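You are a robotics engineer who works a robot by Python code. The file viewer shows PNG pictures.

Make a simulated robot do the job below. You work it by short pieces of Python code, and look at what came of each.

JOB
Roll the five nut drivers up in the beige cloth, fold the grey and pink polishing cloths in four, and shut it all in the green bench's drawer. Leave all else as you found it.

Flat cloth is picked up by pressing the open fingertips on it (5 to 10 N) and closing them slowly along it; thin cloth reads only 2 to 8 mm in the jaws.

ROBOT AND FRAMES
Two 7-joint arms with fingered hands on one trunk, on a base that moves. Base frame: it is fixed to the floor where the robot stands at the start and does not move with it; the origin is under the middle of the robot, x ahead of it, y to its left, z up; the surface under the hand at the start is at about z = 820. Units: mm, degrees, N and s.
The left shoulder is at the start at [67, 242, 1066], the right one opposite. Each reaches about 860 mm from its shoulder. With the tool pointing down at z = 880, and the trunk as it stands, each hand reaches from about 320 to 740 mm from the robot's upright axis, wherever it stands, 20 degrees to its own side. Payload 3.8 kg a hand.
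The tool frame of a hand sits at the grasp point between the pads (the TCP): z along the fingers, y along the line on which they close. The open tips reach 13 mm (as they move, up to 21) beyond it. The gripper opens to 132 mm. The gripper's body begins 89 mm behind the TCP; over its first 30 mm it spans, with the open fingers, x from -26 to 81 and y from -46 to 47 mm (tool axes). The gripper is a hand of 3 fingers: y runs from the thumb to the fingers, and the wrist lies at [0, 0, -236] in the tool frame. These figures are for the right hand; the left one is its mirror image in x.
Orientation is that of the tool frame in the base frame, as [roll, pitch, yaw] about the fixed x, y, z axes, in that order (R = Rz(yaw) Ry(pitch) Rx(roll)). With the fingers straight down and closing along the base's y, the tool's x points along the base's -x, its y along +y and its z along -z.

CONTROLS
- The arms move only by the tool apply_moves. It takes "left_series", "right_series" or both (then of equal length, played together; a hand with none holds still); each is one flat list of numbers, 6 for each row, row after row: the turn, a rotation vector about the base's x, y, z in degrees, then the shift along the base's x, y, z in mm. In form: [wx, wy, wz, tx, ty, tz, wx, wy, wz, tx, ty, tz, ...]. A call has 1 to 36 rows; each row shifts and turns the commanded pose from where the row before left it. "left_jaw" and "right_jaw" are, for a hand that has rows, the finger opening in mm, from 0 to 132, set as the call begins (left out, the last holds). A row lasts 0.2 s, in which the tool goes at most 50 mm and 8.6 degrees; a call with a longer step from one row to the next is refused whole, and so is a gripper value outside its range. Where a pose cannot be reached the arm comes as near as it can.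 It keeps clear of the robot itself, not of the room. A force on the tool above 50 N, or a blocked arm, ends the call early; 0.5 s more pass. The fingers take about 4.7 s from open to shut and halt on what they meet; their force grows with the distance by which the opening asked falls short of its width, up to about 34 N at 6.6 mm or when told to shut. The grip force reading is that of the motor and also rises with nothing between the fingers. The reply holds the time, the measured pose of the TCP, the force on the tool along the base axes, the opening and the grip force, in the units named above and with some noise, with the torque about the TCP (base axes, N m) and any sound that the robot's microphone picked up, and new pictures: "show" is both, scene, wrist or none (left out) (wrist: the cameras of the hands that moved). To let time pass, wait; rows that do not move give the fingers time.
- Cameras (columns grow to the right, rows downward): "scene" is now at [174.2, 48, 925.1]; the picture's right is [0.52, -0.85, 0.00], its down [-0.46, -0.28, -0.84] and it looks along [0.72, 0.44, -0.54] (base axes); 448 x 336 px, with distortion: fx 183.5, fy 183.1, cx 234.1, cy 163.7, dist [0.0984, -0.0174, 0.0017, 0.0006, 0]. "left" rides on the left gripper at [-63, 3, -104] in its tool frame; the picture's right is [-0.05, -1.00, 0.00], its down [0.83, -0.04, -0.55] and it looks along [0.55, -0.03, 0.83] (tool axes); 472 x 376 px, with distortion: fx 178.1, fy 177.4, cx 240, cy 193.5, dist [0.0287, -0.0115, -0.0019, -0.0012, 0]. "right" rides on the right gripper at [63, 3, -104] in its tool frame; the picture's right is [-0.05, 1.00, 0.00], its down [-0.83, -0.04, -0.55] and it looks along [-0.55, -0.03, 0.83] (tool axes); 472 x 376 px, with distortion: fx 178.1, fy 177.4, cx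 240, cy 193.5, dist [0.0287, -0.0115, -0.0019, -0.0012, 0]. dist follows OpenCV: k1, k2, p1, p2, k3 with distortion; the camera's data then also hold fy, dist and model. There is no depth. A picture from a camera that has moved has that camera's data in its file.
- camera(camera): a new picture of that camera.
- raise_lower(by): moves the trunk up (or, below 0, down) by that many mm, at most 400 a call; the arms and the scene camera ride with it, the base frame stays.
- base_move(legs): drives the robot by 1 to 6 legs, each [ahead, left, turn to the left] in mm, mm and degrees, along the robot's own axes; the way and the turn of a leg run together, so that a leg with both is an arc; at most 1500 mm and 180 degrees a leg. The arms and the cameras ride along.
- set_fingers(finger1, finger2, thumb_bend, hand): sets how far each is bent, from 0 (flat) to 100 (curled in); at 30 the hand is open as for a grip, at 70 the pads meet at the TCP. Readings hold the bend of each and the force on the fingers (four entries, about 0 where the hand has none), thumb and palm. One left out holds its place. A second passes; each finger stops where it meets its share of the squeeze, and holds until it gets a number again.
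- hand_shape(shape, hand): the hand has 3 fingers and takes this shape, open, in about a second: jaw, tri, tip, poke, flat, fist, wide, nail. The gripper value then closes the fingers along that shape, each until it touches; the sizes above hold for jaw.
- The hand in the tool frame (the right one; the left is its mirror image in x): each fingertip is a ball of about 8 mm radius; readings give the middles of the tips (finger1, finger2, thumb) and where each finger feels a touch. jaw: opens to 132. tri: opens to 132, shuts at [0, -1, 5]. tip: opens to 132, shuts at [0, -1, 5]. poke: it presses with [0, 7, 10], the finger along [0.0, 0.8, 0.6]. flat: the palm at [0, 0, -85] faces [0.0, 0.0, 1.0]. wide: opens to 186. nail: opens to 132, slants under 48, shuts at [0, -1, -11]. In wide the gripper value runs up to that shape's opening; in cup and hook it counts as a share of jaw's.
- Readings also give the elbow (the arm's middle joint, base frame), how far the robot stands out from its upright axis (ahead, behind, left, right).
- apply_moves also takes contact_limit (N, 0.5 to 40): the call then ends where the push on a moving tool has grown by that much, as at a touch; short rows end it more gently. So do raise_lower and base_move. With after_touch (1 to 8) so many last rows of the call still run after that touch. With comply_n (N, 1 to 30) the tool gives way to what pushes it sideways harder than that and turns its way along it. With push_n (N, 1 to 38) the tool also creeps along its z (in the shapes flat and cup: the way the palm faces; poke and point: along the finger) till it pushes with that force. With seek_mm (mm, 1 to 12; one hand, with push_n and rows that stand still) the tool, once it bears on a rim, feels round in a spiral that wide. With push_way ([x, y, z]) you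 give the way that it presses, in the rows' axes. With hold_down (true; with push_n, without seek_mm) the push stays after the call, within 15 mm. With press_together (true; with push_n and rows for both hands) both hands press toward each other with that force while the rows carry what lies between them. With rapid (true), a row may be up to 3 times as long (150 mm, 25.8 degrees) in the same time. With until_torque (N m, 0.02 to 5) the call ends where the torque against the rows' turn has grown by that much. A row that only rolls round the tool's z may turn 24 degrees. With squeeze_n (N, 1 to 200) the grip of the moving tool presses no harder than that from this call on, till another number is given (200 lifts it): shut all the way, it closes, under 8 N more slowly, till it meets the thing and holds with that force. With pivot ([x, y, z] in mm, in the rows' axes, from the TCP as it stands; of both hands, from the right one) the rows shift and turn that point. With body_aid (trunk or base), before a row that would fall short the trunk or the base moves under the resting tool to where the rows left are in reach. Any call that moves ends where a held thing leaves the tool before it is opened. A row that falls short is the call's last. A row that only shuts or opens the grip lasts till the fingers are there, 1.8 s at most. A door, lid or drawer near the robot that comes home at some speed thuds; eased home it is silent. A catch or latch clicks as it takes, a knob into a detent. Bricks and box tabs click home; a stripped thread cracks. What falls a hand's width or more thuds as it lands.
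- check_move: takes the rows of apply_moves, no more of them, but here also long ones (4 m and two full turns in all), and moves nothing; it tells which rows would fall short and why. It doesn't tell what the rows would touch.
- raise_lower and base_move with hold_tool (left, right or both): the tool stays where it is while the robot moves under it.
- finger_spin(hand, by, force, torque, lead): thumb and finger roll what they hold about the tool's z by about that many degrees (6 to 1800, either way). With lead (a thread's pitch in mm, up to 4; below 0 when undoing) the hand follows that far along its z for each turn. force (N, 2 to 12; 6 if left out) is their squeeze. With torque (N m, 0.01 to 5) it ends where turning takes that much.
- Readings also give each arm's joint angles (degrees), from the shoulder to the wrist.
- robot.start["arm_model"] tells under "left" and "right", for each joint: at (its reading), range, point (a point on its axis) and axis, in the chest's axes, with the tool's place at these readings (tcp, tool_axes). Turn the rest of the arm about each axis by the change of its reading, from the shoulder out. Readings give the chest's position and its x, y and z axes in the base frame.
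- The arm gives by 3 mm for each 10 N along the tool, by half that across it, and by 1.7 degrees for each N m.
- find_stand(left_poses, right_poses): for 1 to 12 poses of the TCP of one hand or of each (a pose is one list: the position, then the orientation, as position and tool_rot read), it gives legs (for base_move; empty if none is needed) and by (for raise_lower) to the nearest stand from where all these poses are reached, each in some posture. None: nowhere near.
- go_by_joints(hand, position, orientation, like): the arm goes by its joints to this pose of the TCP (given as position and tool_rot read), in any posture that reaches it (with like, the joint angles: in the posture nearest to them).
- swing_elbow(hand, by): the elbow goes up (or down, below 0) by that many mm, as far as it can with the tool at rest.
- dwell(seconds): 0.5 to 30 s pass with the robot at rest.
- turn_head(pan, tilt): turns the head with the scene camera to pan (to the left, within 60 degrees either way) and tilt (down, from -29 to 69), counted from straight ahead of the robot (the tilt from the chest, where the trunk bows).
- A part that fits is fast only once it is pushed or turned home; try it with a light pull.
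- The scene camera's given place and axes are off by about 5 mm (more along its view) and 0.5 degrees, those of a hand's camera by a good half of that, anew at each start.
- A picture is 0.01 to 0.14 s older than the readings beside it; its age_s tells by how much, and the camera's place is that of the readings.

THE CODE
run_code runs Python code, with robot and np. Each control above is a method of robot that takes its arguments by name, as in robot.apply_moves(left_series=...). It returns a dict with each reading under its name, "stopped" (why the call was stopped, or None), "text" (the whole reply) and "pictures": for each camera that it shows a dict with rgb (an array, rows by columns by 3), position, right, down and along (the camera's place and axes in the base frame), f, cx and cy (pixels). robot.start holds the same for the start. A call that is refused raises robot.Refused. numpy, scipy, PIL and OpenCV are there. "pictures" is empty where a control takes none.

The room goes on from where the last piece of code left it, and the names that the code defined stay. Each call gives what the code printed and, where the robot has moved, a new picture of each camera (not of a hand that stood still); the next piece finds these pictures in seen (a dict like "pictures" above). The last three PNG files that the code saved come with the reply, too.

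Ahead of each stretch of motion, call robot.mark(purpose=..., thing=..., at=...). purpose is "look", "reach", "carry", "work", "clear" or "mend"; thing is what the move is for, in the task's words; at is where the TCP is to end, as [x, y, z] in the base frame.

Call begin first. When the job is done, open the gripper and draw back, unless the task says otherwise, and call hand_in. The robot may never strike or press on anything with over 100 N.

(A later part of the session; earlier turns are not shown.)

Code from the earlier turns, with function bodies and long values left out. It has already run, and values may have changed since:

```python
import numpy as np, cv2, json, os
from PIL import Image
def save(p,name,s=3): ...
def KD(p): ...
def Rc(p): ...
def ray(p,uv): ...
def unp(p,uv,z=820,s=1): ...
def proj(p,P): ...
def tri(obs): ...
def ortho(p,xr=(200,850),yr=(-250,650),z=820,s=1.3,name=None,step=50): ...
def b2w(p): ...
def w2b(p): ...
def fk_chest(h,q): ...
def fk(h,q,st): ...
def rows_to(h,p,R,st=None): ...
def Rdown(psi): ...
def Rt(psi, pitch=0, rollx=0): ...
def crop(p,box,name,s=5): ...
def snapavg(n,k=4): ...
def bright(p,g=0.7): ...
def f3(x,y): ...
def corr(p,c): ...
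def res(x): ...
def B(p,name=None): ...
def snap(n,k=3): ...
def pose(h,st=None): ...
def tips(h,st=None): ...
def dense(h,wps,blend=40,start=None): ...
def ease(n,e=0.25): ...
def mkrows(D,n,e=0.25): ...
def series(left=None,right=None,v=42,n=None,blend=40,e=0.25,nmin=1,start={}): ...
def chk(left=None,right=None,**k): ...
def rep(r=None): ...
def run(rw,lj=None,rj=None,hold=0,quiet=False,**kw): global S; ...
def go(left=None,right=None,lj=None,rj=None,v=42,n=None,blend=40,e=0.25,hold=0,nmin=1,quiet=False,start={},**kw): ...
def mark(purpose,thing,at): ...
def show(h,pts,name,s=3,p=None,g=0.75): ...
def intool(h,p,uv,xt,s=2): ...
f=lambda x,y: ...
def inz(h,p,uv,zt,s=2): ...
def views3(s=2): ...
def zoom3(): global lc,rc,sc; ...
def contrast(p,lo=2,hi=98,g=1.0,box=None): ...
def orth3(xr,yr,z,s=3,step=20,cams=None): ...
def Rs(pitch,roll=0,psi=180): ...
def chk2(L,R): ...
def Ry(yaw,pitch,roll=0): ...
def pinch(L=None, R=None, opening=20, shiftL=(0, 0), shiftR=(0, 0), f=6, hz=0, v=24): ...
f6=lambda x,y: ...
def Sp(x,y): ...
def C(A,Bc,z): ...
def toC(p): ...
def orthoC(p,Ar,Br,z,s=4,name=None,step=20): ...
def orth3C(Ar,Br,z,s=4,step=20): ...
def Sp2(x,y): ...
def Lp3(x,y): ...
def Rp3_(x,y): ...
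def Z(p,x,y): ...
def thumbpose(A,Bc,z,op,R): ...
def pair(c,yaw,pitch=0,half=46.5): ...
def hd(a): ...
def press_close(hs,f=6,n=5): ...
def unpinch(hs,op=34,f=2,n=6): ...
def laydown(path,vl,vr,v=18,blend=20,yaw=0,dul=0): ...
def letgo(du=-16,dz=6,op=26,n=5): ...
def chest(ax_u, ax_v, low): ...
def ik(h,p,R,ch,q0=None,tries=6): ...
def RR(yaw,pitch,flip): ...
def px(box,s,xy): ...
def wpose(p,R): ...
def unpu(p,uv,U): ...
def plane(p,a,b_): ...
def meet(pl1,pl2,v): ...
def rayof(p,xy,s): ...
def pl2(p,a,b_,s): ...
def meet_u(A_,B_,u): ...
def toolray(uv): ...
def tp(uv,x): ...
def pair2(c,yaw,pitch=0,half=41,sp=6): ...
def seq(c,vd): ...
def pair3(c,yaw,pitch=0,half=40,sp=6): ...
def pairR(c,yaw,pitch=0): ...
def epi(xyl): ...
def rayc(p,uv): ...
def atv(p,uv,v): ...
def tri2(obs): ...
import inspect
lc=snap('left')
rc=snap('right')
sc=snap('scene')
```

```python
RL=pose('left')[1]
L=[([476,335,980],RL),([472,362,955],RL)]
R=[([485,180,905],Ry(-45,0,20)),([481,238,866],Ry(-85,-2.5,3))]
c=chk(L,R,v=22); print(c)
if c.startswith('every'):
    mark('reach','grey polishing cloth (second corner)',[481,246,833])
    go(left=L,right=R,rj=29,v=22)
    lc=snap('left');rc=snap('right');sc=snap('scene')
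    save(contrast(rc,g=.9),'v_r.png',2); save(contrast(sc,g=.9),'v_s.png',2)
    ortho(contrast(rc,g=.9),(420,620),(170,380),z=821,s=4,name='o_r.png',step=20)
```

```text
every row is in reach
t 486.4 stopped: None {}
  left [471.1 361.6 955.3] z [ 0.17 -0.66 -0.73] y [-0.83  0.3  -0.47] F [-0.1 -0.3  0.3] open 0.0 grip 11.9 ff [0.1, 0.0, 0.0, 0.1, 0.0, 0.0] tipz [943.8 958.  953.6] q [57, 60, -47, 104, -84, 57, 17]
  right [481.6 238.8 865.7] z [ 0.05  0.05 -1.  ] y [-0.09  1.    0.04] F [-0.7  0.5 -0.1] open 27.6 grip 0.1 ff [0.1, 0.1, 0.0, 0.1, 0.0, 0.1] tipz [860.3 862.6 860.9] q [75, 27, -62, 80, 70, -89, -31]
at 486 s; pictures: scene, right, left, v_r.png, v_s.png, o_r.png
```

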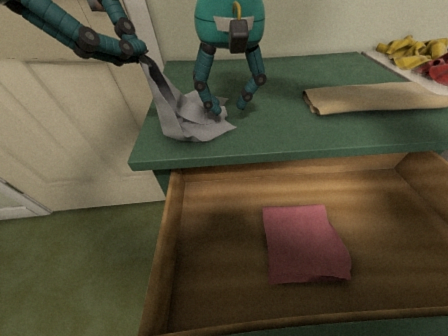

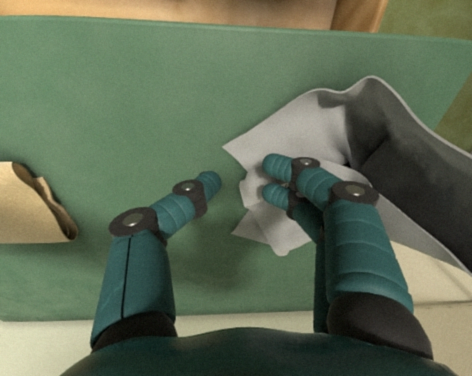

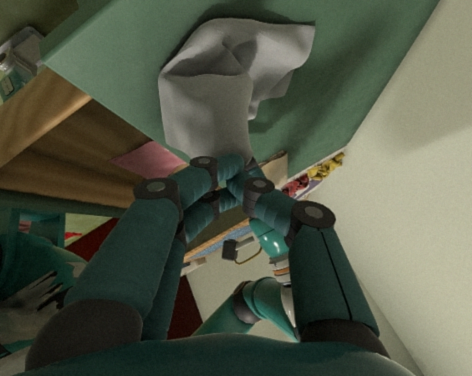

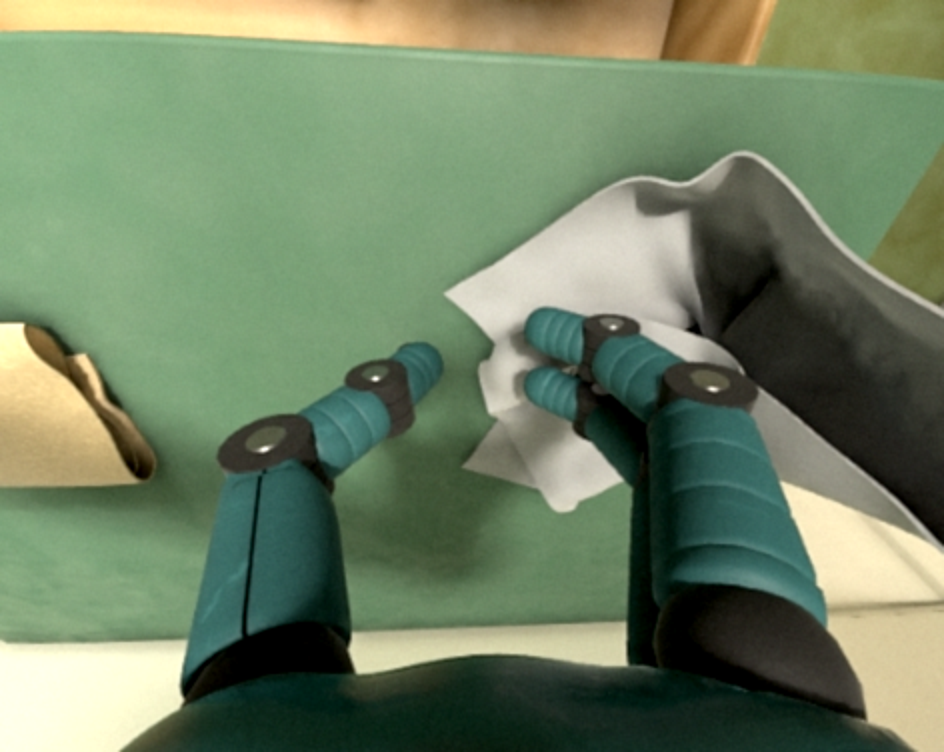

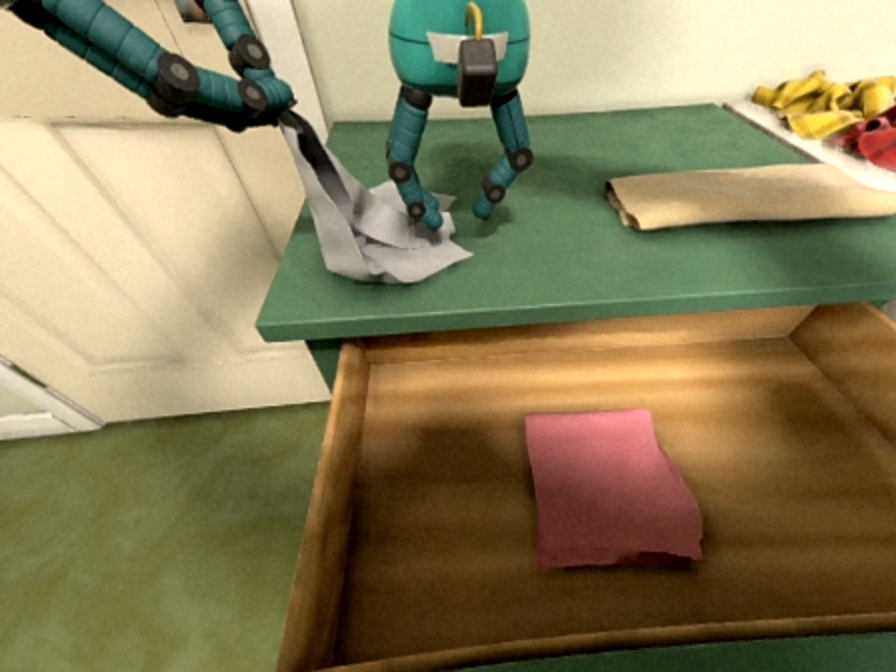

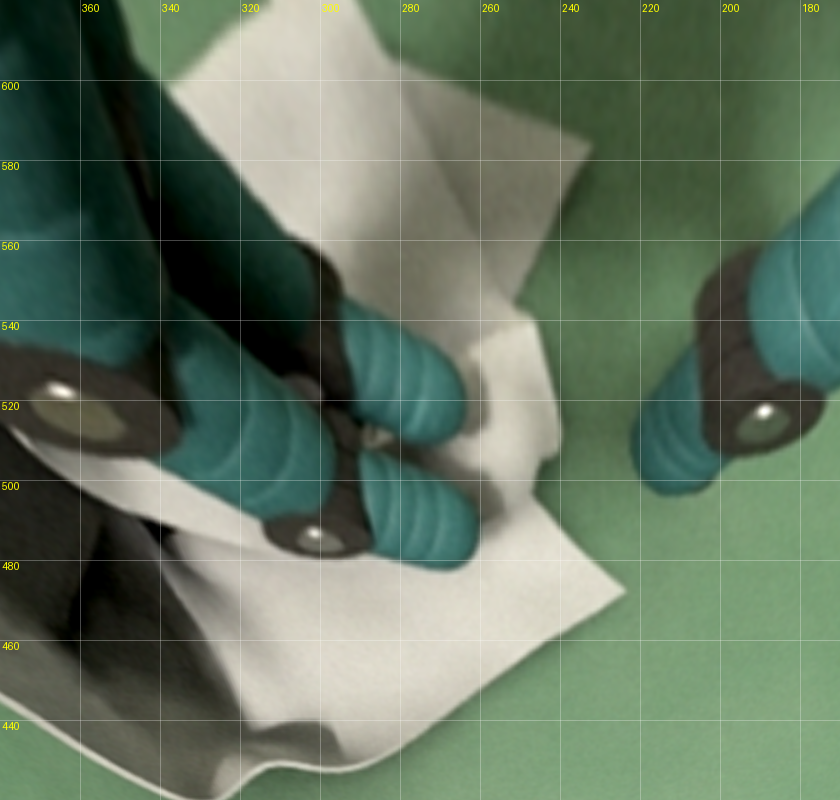

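```python
crop(contrast(sc,box=(150,80,250,150)),(150,80,250,150),'c_s.png',s=9)
crop(contrast(rc,box=(215,80,380,265)),(215,80,380,265),'c_r.png',s=5)
ortho(contrast(sc,g=.9),(420,620),(170,380),z=821,s=4,name='o_s.png',step=20)
```

```text
at 486 s; pictures: c_s.png, c_r.png, o_s.png
```

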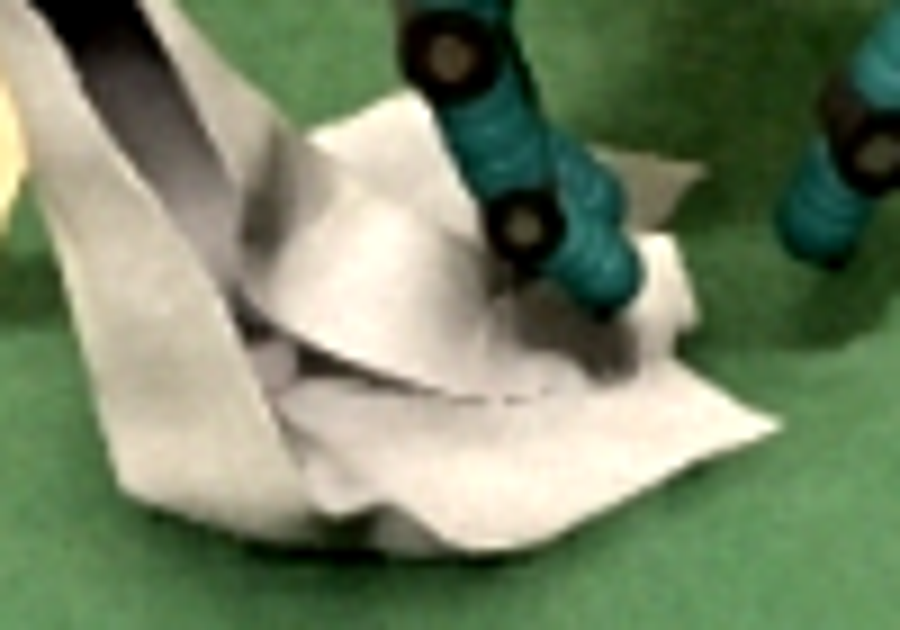

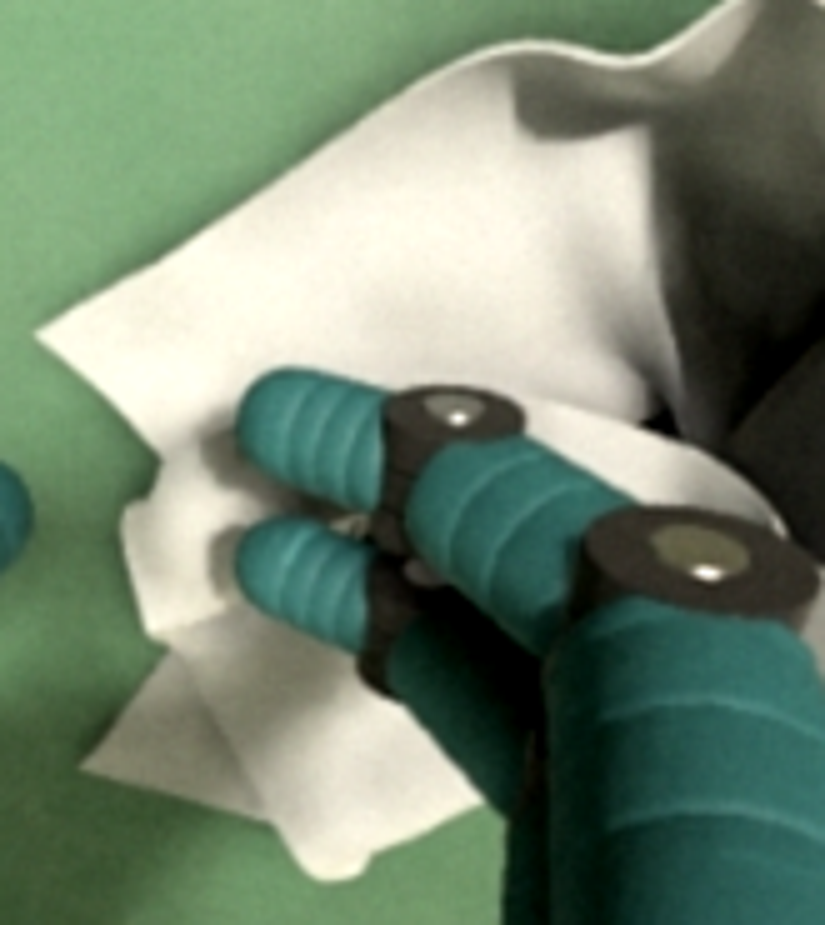

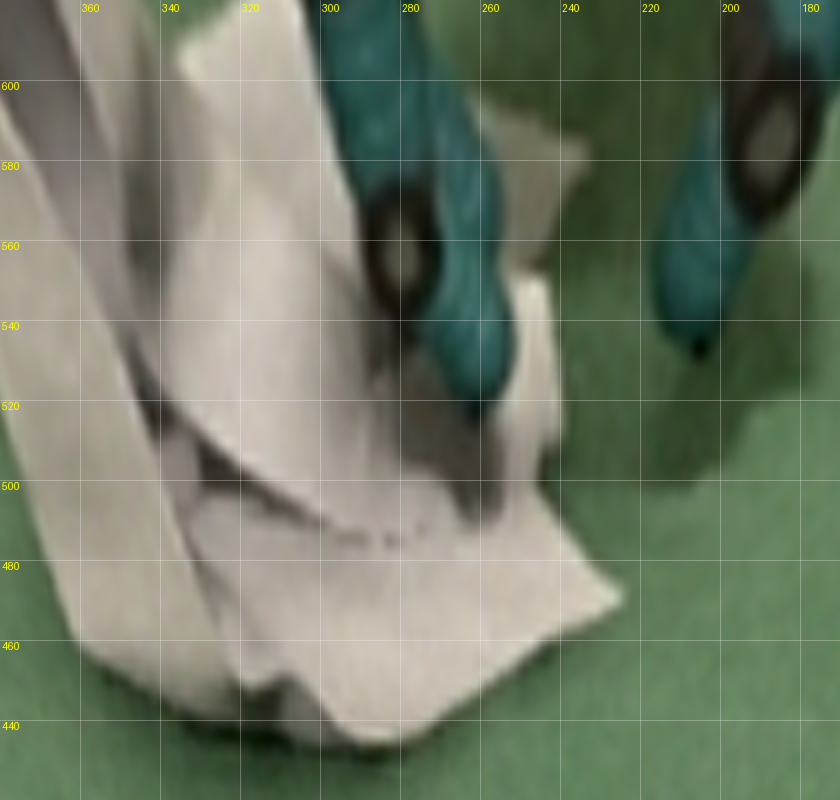

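```python
go(right=[([469,248,850],Ry(-81,-2.5,1)),([467,250.5,838],Ry(-81,-2.5,0))],v=12,quiet=True)
run({'right':np.zeros((4,6))},push_n=6)
print(tips('right').round(1))
rc=snap('right',2)
crop(contrast(rc,box=(170,70,380,250)),(170,70,380,250),'c_r.png',s=4)
```

```text
t 488.6 stopped: None {}
  left [470.7 361.4 955.6] z [ 0.17 -0.66 -0.73] y [-0.83  0.3  -0.47] F [-0.2 -0.4  0.3] open 0.0 grip 12.1 ff [0.1, 0.0, 0.0, 0.0, 0.0, 0.0] tipz [944.1 958.3 953.9] q [57, 60, -47, 104, -84, 57, 17]
  right [467.1 249.7 832.7] z [-0.01  0.05 -1.  ] y [-0.15  0.99  0.05] F [-1.  -0.8  6.4] open 27.9 grip 0.0 ff [0.0, 0.2, 0.1, 0.1, 0.1, 0.0] tipz [828.  829.1 827.8] q [73, 24, -64, 76, 70, -88, -36]
[[452.  269.9 828. ]
 [475.1 274.2 829.1]
 [470.8 226.8 827.8]]
at 489 s; pictures: scene, right, c_r.png
```

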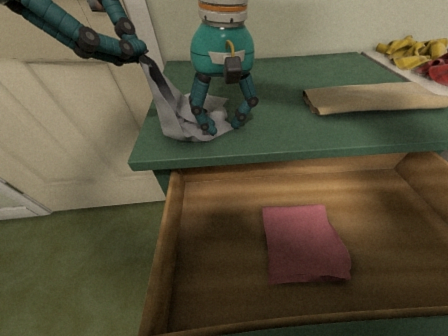

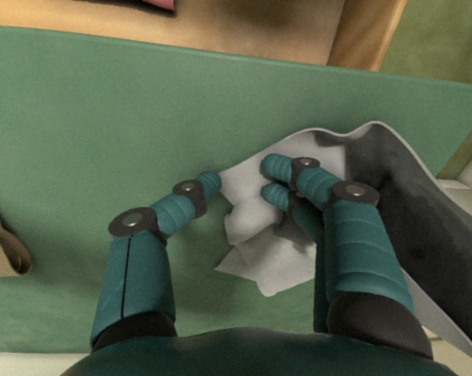

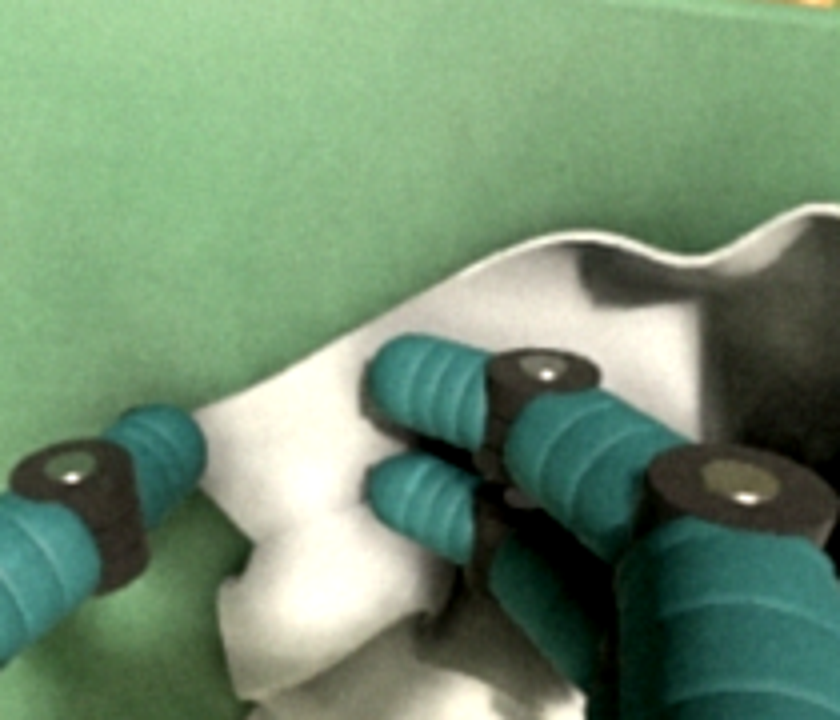

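```python
run({'right':np.zeros((8,6))},rj=0,push_n=6,squeeze_n=12)
T=tips('right'); print(T.round(1), np.linalg.norm((T[0]+T[1])/2-T[2]))
rc=snap('right',2)
crop(contrast(rc,box=(170,70,380,250)),(170,70,380,250),'c_r.png',s=4)
```

```text
t 492.2 stopped: None {}
  left [470.7 361.4 955.4] z [ 0.17 -0.66 -0.73] y [-0.83  0.3  -0.47] F [-0.  -0.5  0.2] open 0.0 grip 12.1 ff [0.0, 0.0, 0.0, 0.0, 0.0, 0.0] tipz [943.9 958.1 953.7] q [57, 60, -47, 104, -84, 57, 17]
  right [467.1 251.1 830.8] z [-0.01  0.05 -1.  ] y [-0.15  0.99  0.05] F [-0.5  0.7  5.7] open 0.0 grip 11.3 ff [0.0, 0.0, 0.0, 0.1, 0.0, 0.0] tipz [826.5 827.6 827.7] q [73, 24, -64, 76, 70, -87, -36]
[[455.9 248.6 826.5]
 [479.  251.7 827.6]
 [467.4 248.1 827.7]] 2.182315284279485
at 492 s; pictures: scene, right, c_r.png
```

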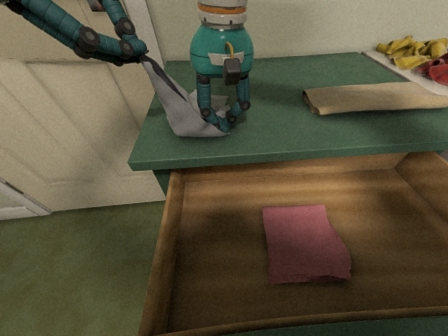

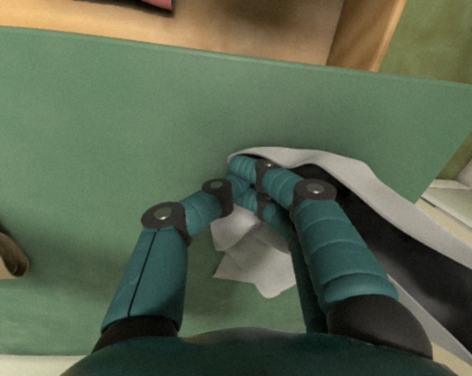

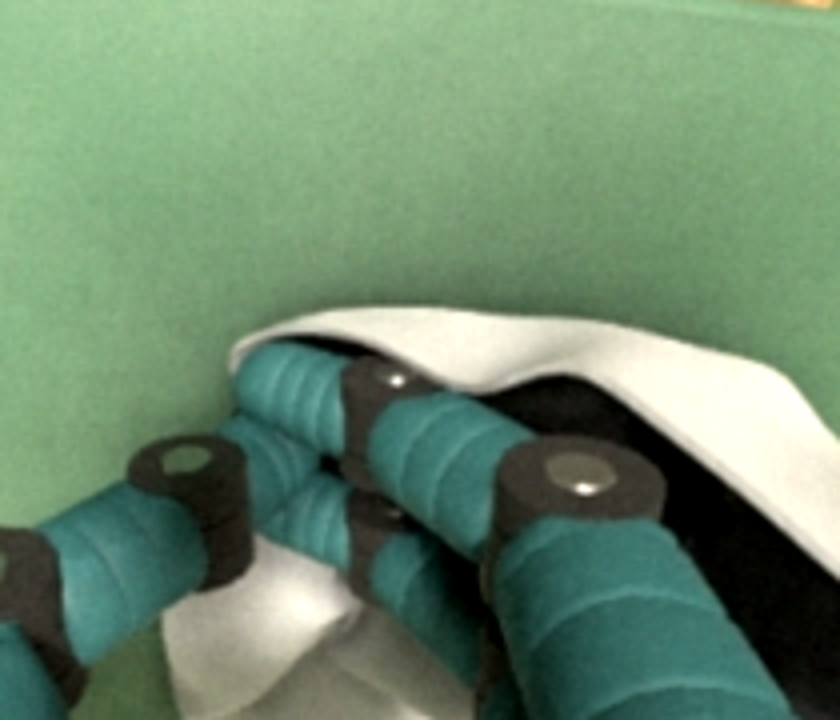

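```python
mark('work','grey polishing cloth (spread it)',[467,235,875])
p,Rm=pose('right')
go(right=[(p+[0,0,14],Rm),(p+[0,-10,42],Rm)],v=9)
rc=snap('right',2);sc=snap('scene',2)
crop(contrast(rc,box=(170,70,380,290)),(170,70,380,290),'c_r.png',s=4)
crop(contrast(sc,box=(140,50,270,150)),(140,50,270,150),'c_s.png',s=7)
```

```text
t 494.6 stopped: None {}
  left [471.8 361.4 956.4] z [ 0.17 -0.66 -0.73] y [-0.83  0.3  -0.47] F [-0.  -0.5  0.6] open 0.0 grip 12.1 ff [0.0, 0.1, 0.1, 0.0, 0.1, 0.0] tipz [944.9 959.1 954.7] q [57, 60, -47, 104, -84, 57, 17]
  right [466.7 240.6 868.7] z [-0.01  0.05 -1.  ] y [-0.15  0.99  0.05] F [-0.2  0.3 -0.3] open 0.0 grip 2.9 ff [0.0, 0.0, 0.1, 0.1, 0.0, 0.0] tipz [864.6 864.8 866.1] q [75, 27, -62, 80, 72, -91, -34]
at 495 s; pictures: scene, right, c_r.png, c_s.png
```

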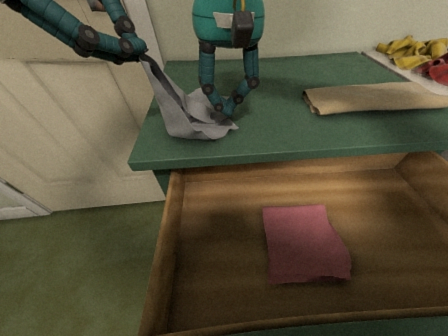

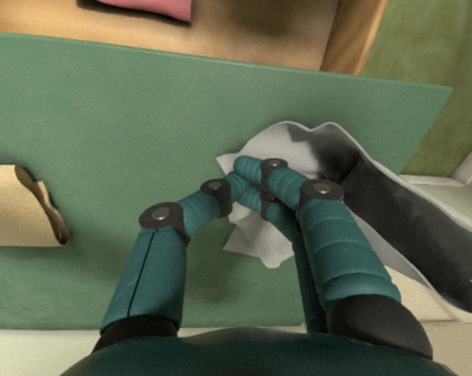

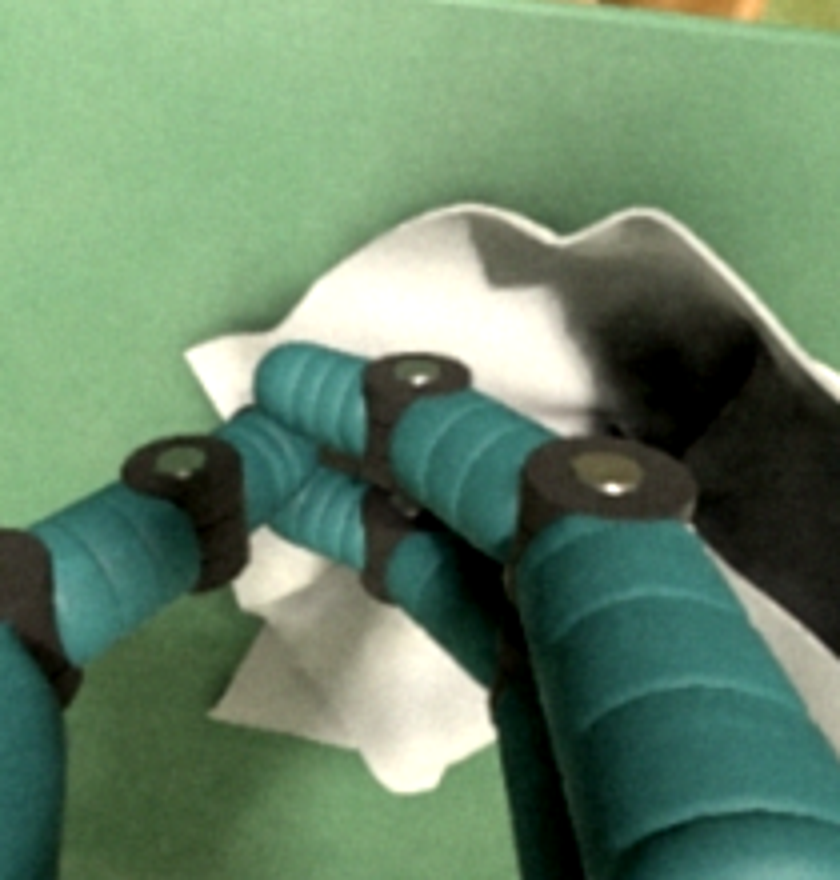

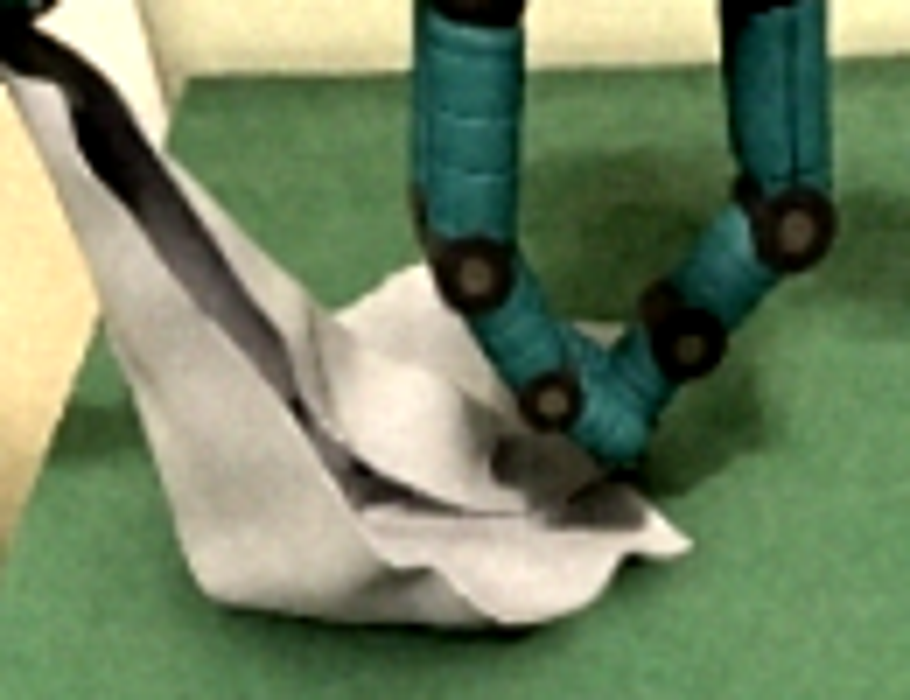

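```python
mark('mend','grey polishing cloth (second corner)',[465,260,833])
go(right=[([466,252,862],Ry(-78,-2.5,0))],rj=35,n=6)
rc=snap('right');sc=snap('scene')
crop(contrast(rc,box=(170,70,380,290)),(170,70,380,290),'c_r.png',s=4)
ortho(contrast(rc,g=.9),(400,560),(190,370),z=821,s=5,name='o_r.png',step=20)
ortho(contrast(sc,g=.9),(400,560),(190,370),z=821,s=5,name='o_s.png',step=20)
```

```text
t 496.3 stopped: None {}
  left [471.8 361.4 956.3] z [ 0.17 -0.66 -0.73] y [-0.83  0.3  -0.47] F [-0.  -0.4  0.7] open 0.0 grip 12.6 ff [0.0, 0.1, 0.1, 0.0, 0.0, 0.1] tipz [944.8 959.  954.6] q [57, 60, -47, 104, -84, 57, 17]
  right [466.3 252.1 861.9] z [-0.01  0.05 -1.  ] y [-0.2   0.98  0.05] F [-0.3  0.7 -0.3] open 36.1 grip 0.1 ff [0.0, 0.0, 0.1, 0.0, 0.0, 0.0] tipz [857.7 858.8 856.9] q [75, 25, -62, 78, 72, -90, -37]
at 496 s; pictures: scene, right, c_r.png, o_r.png, o_s.png
```

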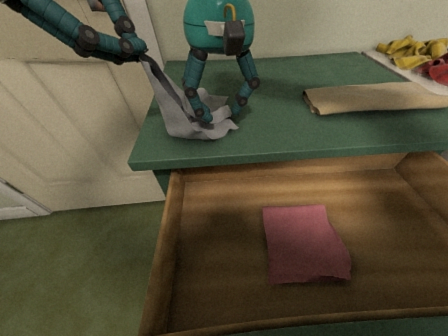

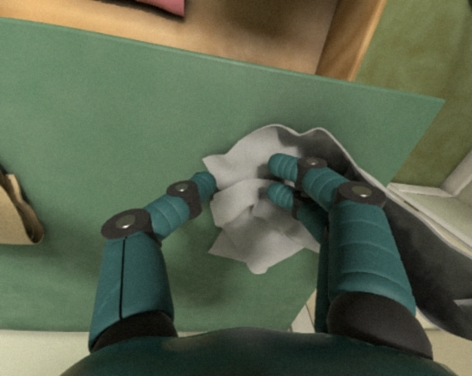

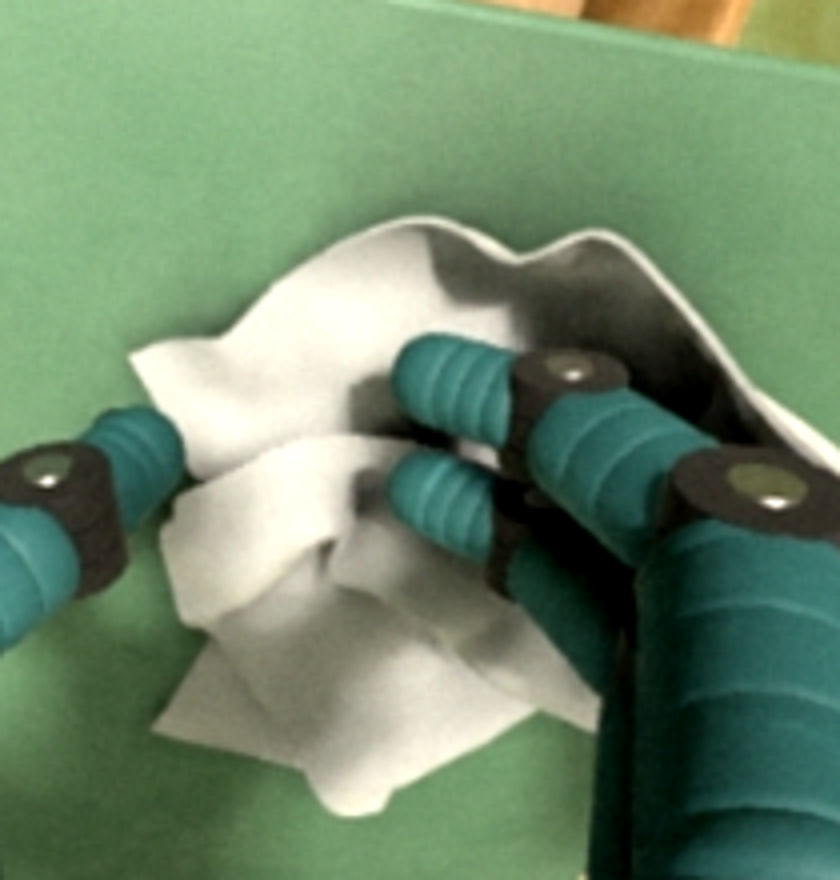

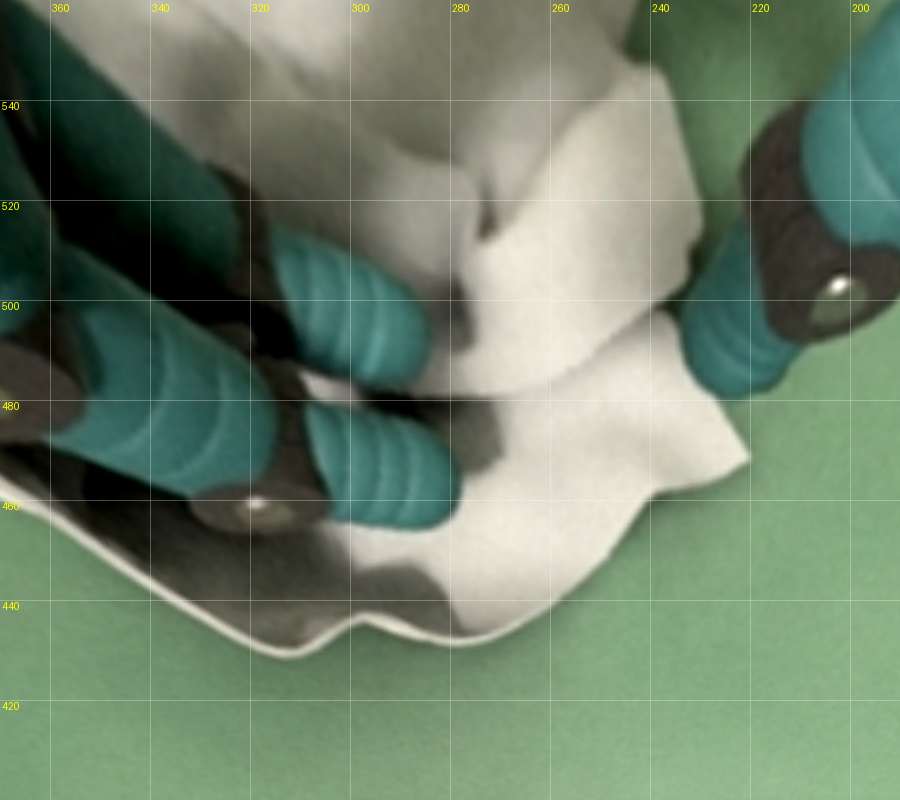

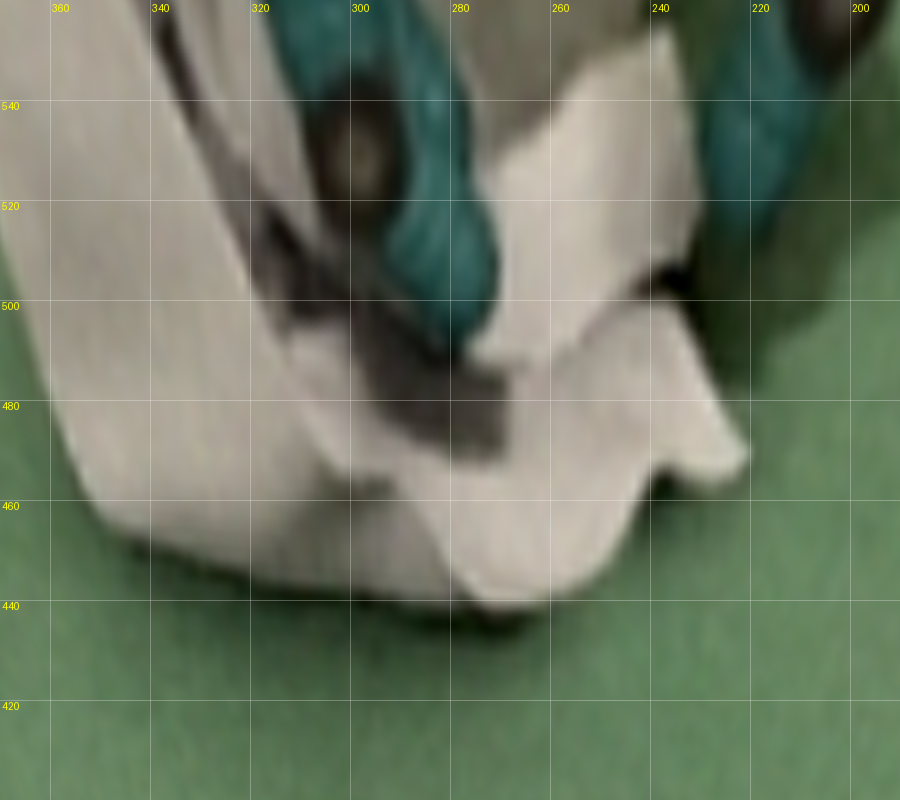

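```python
pL,RL=pose('left')
go(left=[(pL+[0,-1,-10],RL)],right=[([464,260,850],Ry(-79,-2.5,0)),([463.5,261.5,838],Ry(-79,-2.5,0))],rj=40,v=10,quiet=True)
run({'right':np.zeros((4,6))},push_n=6.5)
print(tips('right').round(1))
rc=snap('right',2)
crop(contrast(rc,box=(170,70,380,250)),(170,70,380,250),'c_r.png',s=4)
```

```text
t 499.6 stopped: None {}
  left [471.2 360.7 946.5] z [ 0.18 -0.66 -0.73] y [-0.83  0.3  -0.48] F [0.1 0.1 0.8] open 0.0 grip 12.2 ff [0.0, 0.0, 0.0, 0.0, 0.1, 0.0] tipz [935.1 949.1 944.8] q [56, 59, -47, 104, -85, 56, 16]
  right [464.  261.6 832.1] z [-0.    0.04 -1.  ] y [-0.2   0.98  0.03] F [-0.7 -0.7  9.1] open 39.9 grip 0.0 ff [0.0, 0.0, 0.0, 0.0, 0.1, 0.0] tipz [826.7 828.5 826.9] q [73, 22, -64, 76, 69, -88, -37]
[[447.2 286.9 826.7]
 [470.2 291.1 828.5]
 [469.6 233.2 826.9]]
at 500 s; pictures: scene, right, left, c_r.png
```

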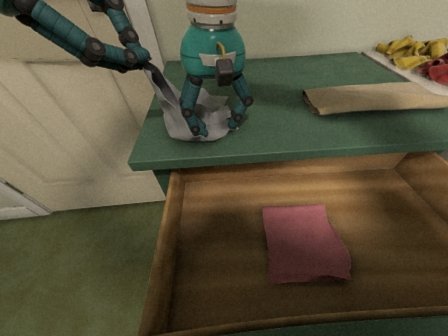

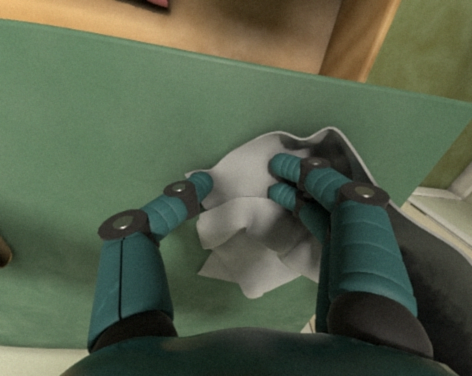

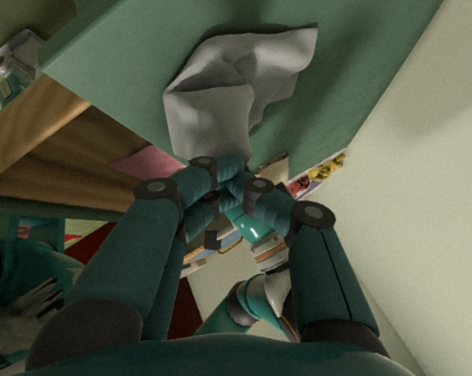

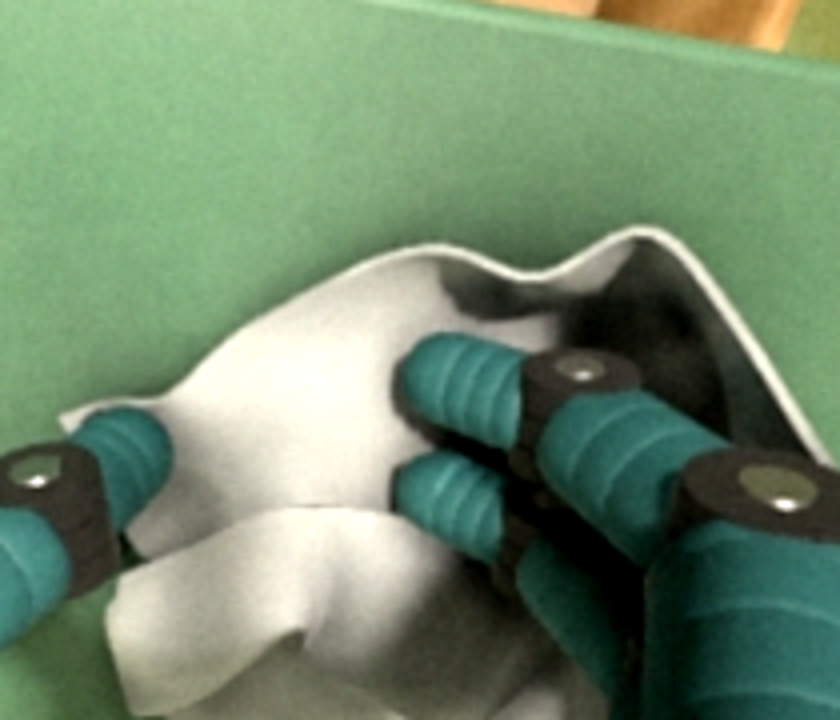

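```python
run({'right':np.zeros((10,6))},rj=0,push_n=6,squeeze_n=12)
T=tips('right'); print(T.round(1), np.linalg.norm((T[0]+T[1])/2-T[2]))
rc=snap('right',2)
crop(contrast(rc,box=(170,70,380,250)),(170,70,380,250),'c_r.png',s=4)
```

```text
t 504.0 stopped: None {}
  left [471.2 361.1 947.6] z [ 0.18 -0.66 -0.73] y [-0.83  0.3  -0.48] F [ 0.1 -0.   0.6] open 0.0 grip 12.1 ff [0.1, 0.0, 0.1, 0.1, 0.0, 0.1] tipz [936.2 950.2 945.9] q [56, 59, -47, 104, -85, 56, 16]
  right [463.4 262.6 833.2] z [-0.    0.04 -1.  ] y [-0.2   0.98  0.04] F [-0.6  0.6  6. ] open 0.0 grip 12.0 ff [0.1, 0.0, 0.0, 0.0, 0.0, 0.1] tipz [827.  828.2 827.5] q [73, 22, -64, 76, 70, -88, -37]
[[451.  263.3 827. ]
 [474.6 268.8 828.2]
 [465.4 252.2 827.5]] 14.108596670115716
at 504 s; pictures: scene, right, c_r.png
```

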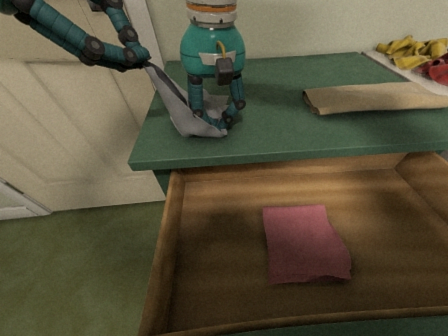

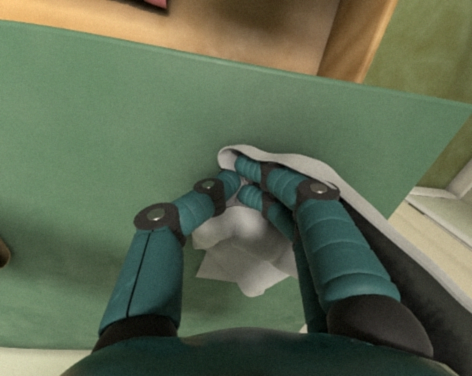

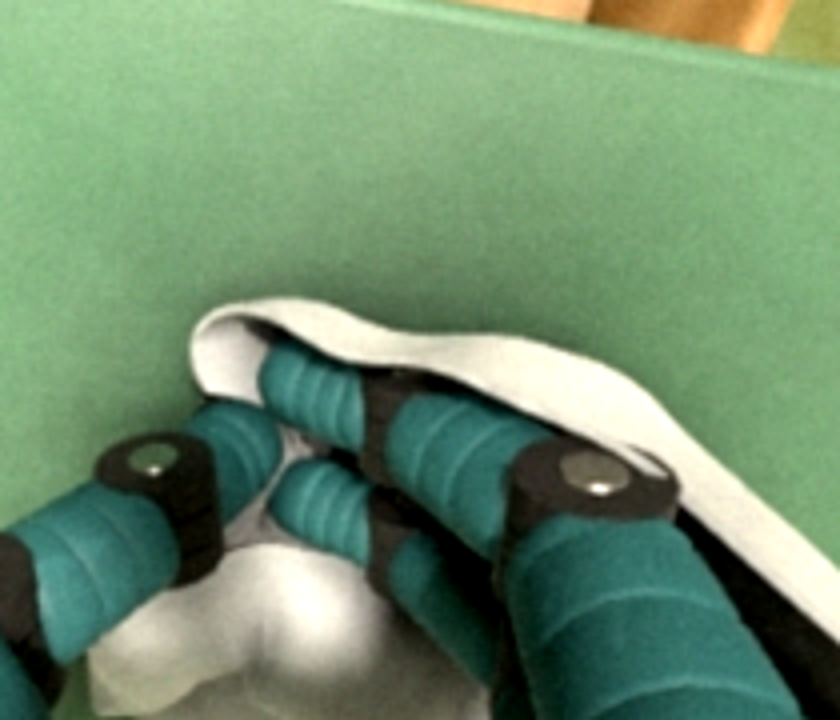

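```python
mark('work','grey polishing cloth (spread it)',[463,230,905])
p,Rm=pose('right')
go(right=[(p+[0,0,18],Rm),(p+[0,-8,45],Rm),(p+[0,-28,75],Rm)],v=10)
T=tips('right'); print(np.linalg.norm((T[0]+T[1])/2-T[2]))
rc=snap('right',2);sc=snap('scene',2)
crop(contrast(rc,box=(150,70,420,320)),(150,70,420,320),'c_r.png',s=3)
crop(contrast(sc,box=(130,30,290,150)),(130,30,290,150),'c_s.png',s=6)
```

```text
t 506.4 stopped: None {}
  left [471.5 361.  947.5] z [ 0.18 -0.66 -0.73] y [-0.83  0.3  -0.48] F [ 0.1 -0.2  0.9] open 0.0 grip 12.5 ff [0.0, 0.0, 0.0, 0.0, 0.1, 0.1] tipz [936.1 950.1 945.8] q [56, 59, -47, 104, -85, 56, 16]
  right [463.  233.7 905.3] z [-0.    0.04 -1.  ] y [-0.2   0.98  0.04] F [-0.1  0.6 -0.3] open 0.0 grip 11.9 ff [0.1, 0.0, 0.0, 0.1, 0.0, 0.0] tipz [899.1 900.3 899.6] q [77, 29, -59, 84, 75, -95, -35]
12.305385000072121
at 506 s; pictures: scene, right, c_r.png, c_s.png
```

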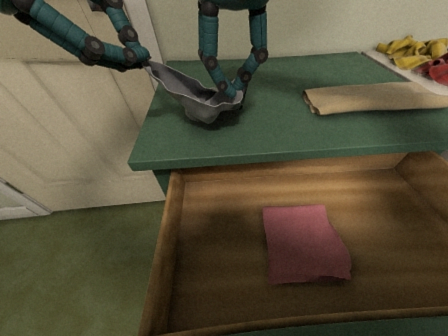

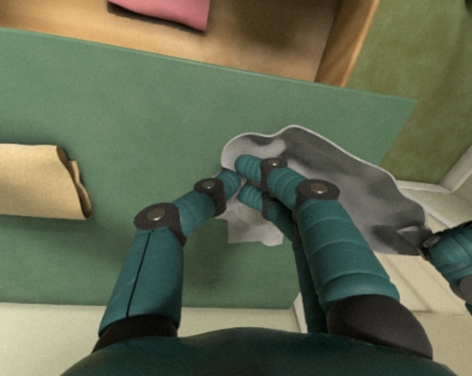

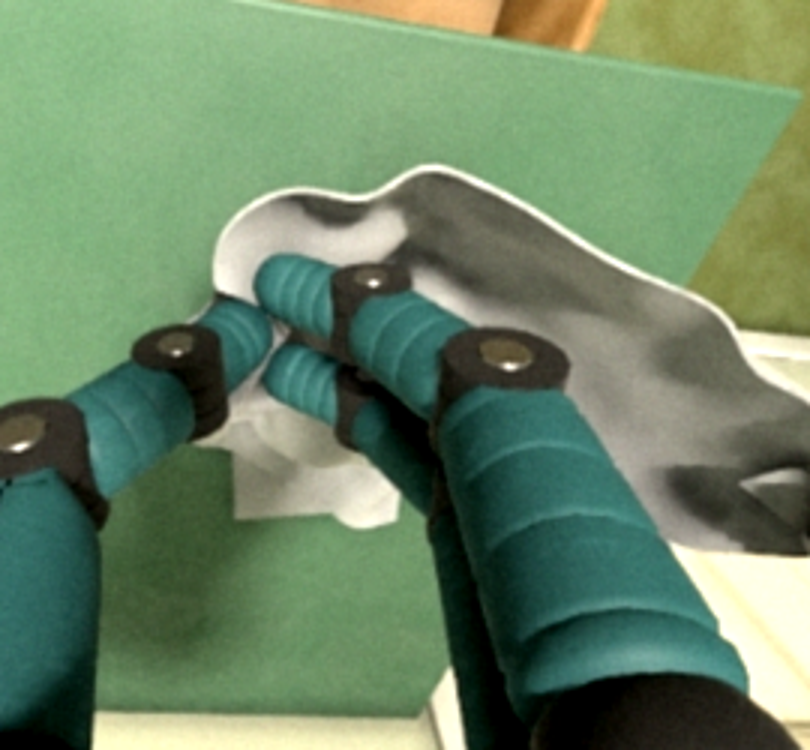

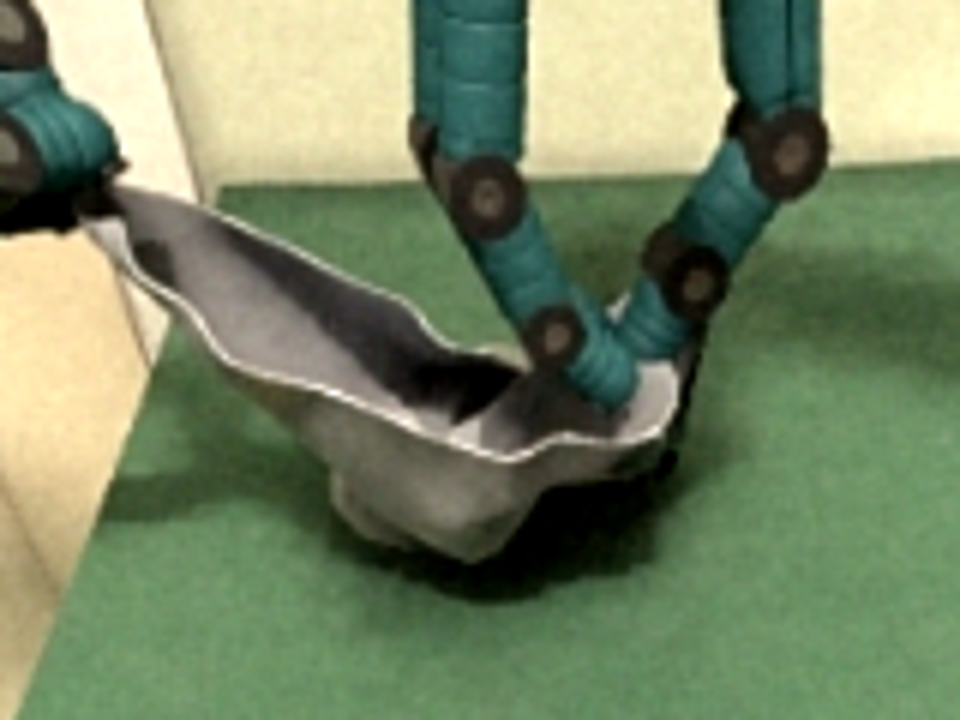

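```python
am=robot.start['arm_model']['right']
print(am if not isinstance(am,dict) else {k:(v if k!='joints' else [j['range'] for j in v]) for k,v in am.items()})
def Rzy(z,psi):
    z=np.array(z,float);z/=np.linalg.norm(z); y=np.array([np.cos(np.radians(psi)),np.sin(np.radians(psi)),0]); y[2]=-(y[:2]@z[:2])/z[2]; y/=np.linalg.norm(y); return np.c_[np.cross(y,z),y,z]
pL,RL=pose('left')
for zz,psi in (((0.2,0.35,-.9),30),((0.4,0.4,-.8),30),((0.4,0.5,-.7),20),((0.5,0.3,-.8),45)):
    print(zz,psi,chk2([([455,361,1020],RL),([445,361,1090],RL)],[([455,185,990],Rzy((0.15,0.2,-1),65)),([445,158,1072],Rzy(zz,psi))]))
```

```text
{'at': [120.1, 34.11, -65.21, 110.06, 99.8, -97.48, 13.5], 'range': [[-66.0, 170.0], [-23.0, 147.0], [-147.0, 147.0], [2.0, 144.0], [-164.0, 164.0], [-115.0, 115.0], [-172.0, 172.0]], 'point': [[20.0, -173.9, 0.0], [37.6, -233.9, 29.3], [117.7, -247.0, 81.9], [305.0, -248.9, 211.2], [302.8, -151.0, 230.1], [248.8, 44.0, 233.4], [273.6, 44.3, 184.3]], 'axis': [[0.0, -0.9553, 0.2955], [0.5015, -0.2557, -0.8265], [0.8277, -0.1362, 0.5444], [-0.5608, -0.1693, 0.8104], [-0.2668, 0.9636, 0.0167], [0.8678, 0.2327, 0.4391], [0.4504, 0.005, -0.8928]], 'slides': [False, False, False, False, False, False, False], 'tcp': [355.3, 45.2, 22.4], 'tool_axes': [[-0.8928, 0.0009, -0.4504], [-0.0015, 1.0, 0.0048], [0.4504, 0.005, -0.8928]]}
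(0.2, 0.35, -0.9) 30 ['every row is in reach', 'left fingertips at the last pose, as now bent (base frame): [[325.0, 480.0, 1080.0], [320.0, 462.0, 1095.0], [325.0, 472.0, 1091.0]]']
(0.4, 0.4, -0.8) 30 ['every row is in reach', 'left fingertips at the last pose, as now bent (base frame): [[325.0, 480.0, 1080.0], [320.0, 462.0, 1095.0], [325.0, 472.0, 1091.0]]']
(0.4, 0.5, -0.7) 20 ['every row is in reach', 'left fingertips at the last pose, as now bent (base frame): [[325.0, 480.0, 1080.0], [320.0, 462.0, 1095.0], [325.0, 472.0, 1091.0]]']
(0.5, 0.3, -0.8) 45 ['every row is in reach', 'left fingertips at the last pose, as now bent (base frame): [[325.0, 480.0, 1080.0], [320.0, 462.0, 1095.0], [325.0, 472.0, 1091.0]]']
at 506 s; pictures: scene
```

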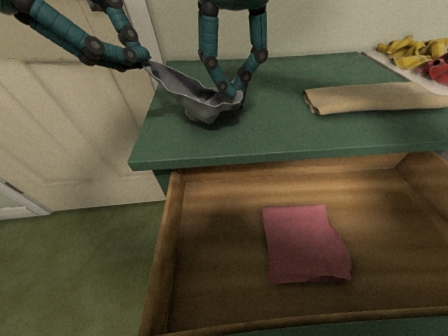

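```python
am=robot.start['arm_model']
pL,RL=pose('left')
RR=Rzy((0.25,0.4,-0.88),30)
L=[([460,361,1005],RL),([440,361,1092],RL)]
R=[([458,185,990],Rzy((0.12,0.2,-1),62)),([440,160,1080],RR)]
c=chk(L,R,v=20); print(c)
if c.startswith('every'):
    mark('work','grey polishing cloth (spread it)',[440,160,1080])
    go(left=L,right=R,v=20)
    lc=snap('left');rc=snap('right');sc=snap('scene')
    save(contrast(lc,g=.9),'v_l.png',2); save(contrast(rc,g=.9),'v_r.png',2); save(contrast(sc,g=.9),'v_s.png',2)
```

```text
every row is in reach
t 512.3 stopped: None {}
  left [ 440.   361.3 1093.7] z [ 0.18 -0.66 -0.73] y [-0.83  0.3  -0.48] F [0.1 0.2 0.4] open 0.0 grip 3.5 ff [0.0, 0.0, 0.1, 0.2, 0.1, 0.1] tipz [1085.5 1095.4 1094.3] q [68, 67, -39, 112, -75, 66, 28]
  right [ 439.8  160.3 1080.8] z [ 0.25  0.41 -0.88] y [0.78 0.45 0.43] F [-0.3  0.5 -0.5] open 0.0 grip 11.7 ff [0.0, 0.1, 0.1, 0.0, 0.1, 0.1] tipz [1079.  1075.4 1072.1] q [68, 52, -30, 114, 84, -93, 36]
at 514 s; pictures: scene, right, left, v_l.png, v_r.png, v_s.png
```

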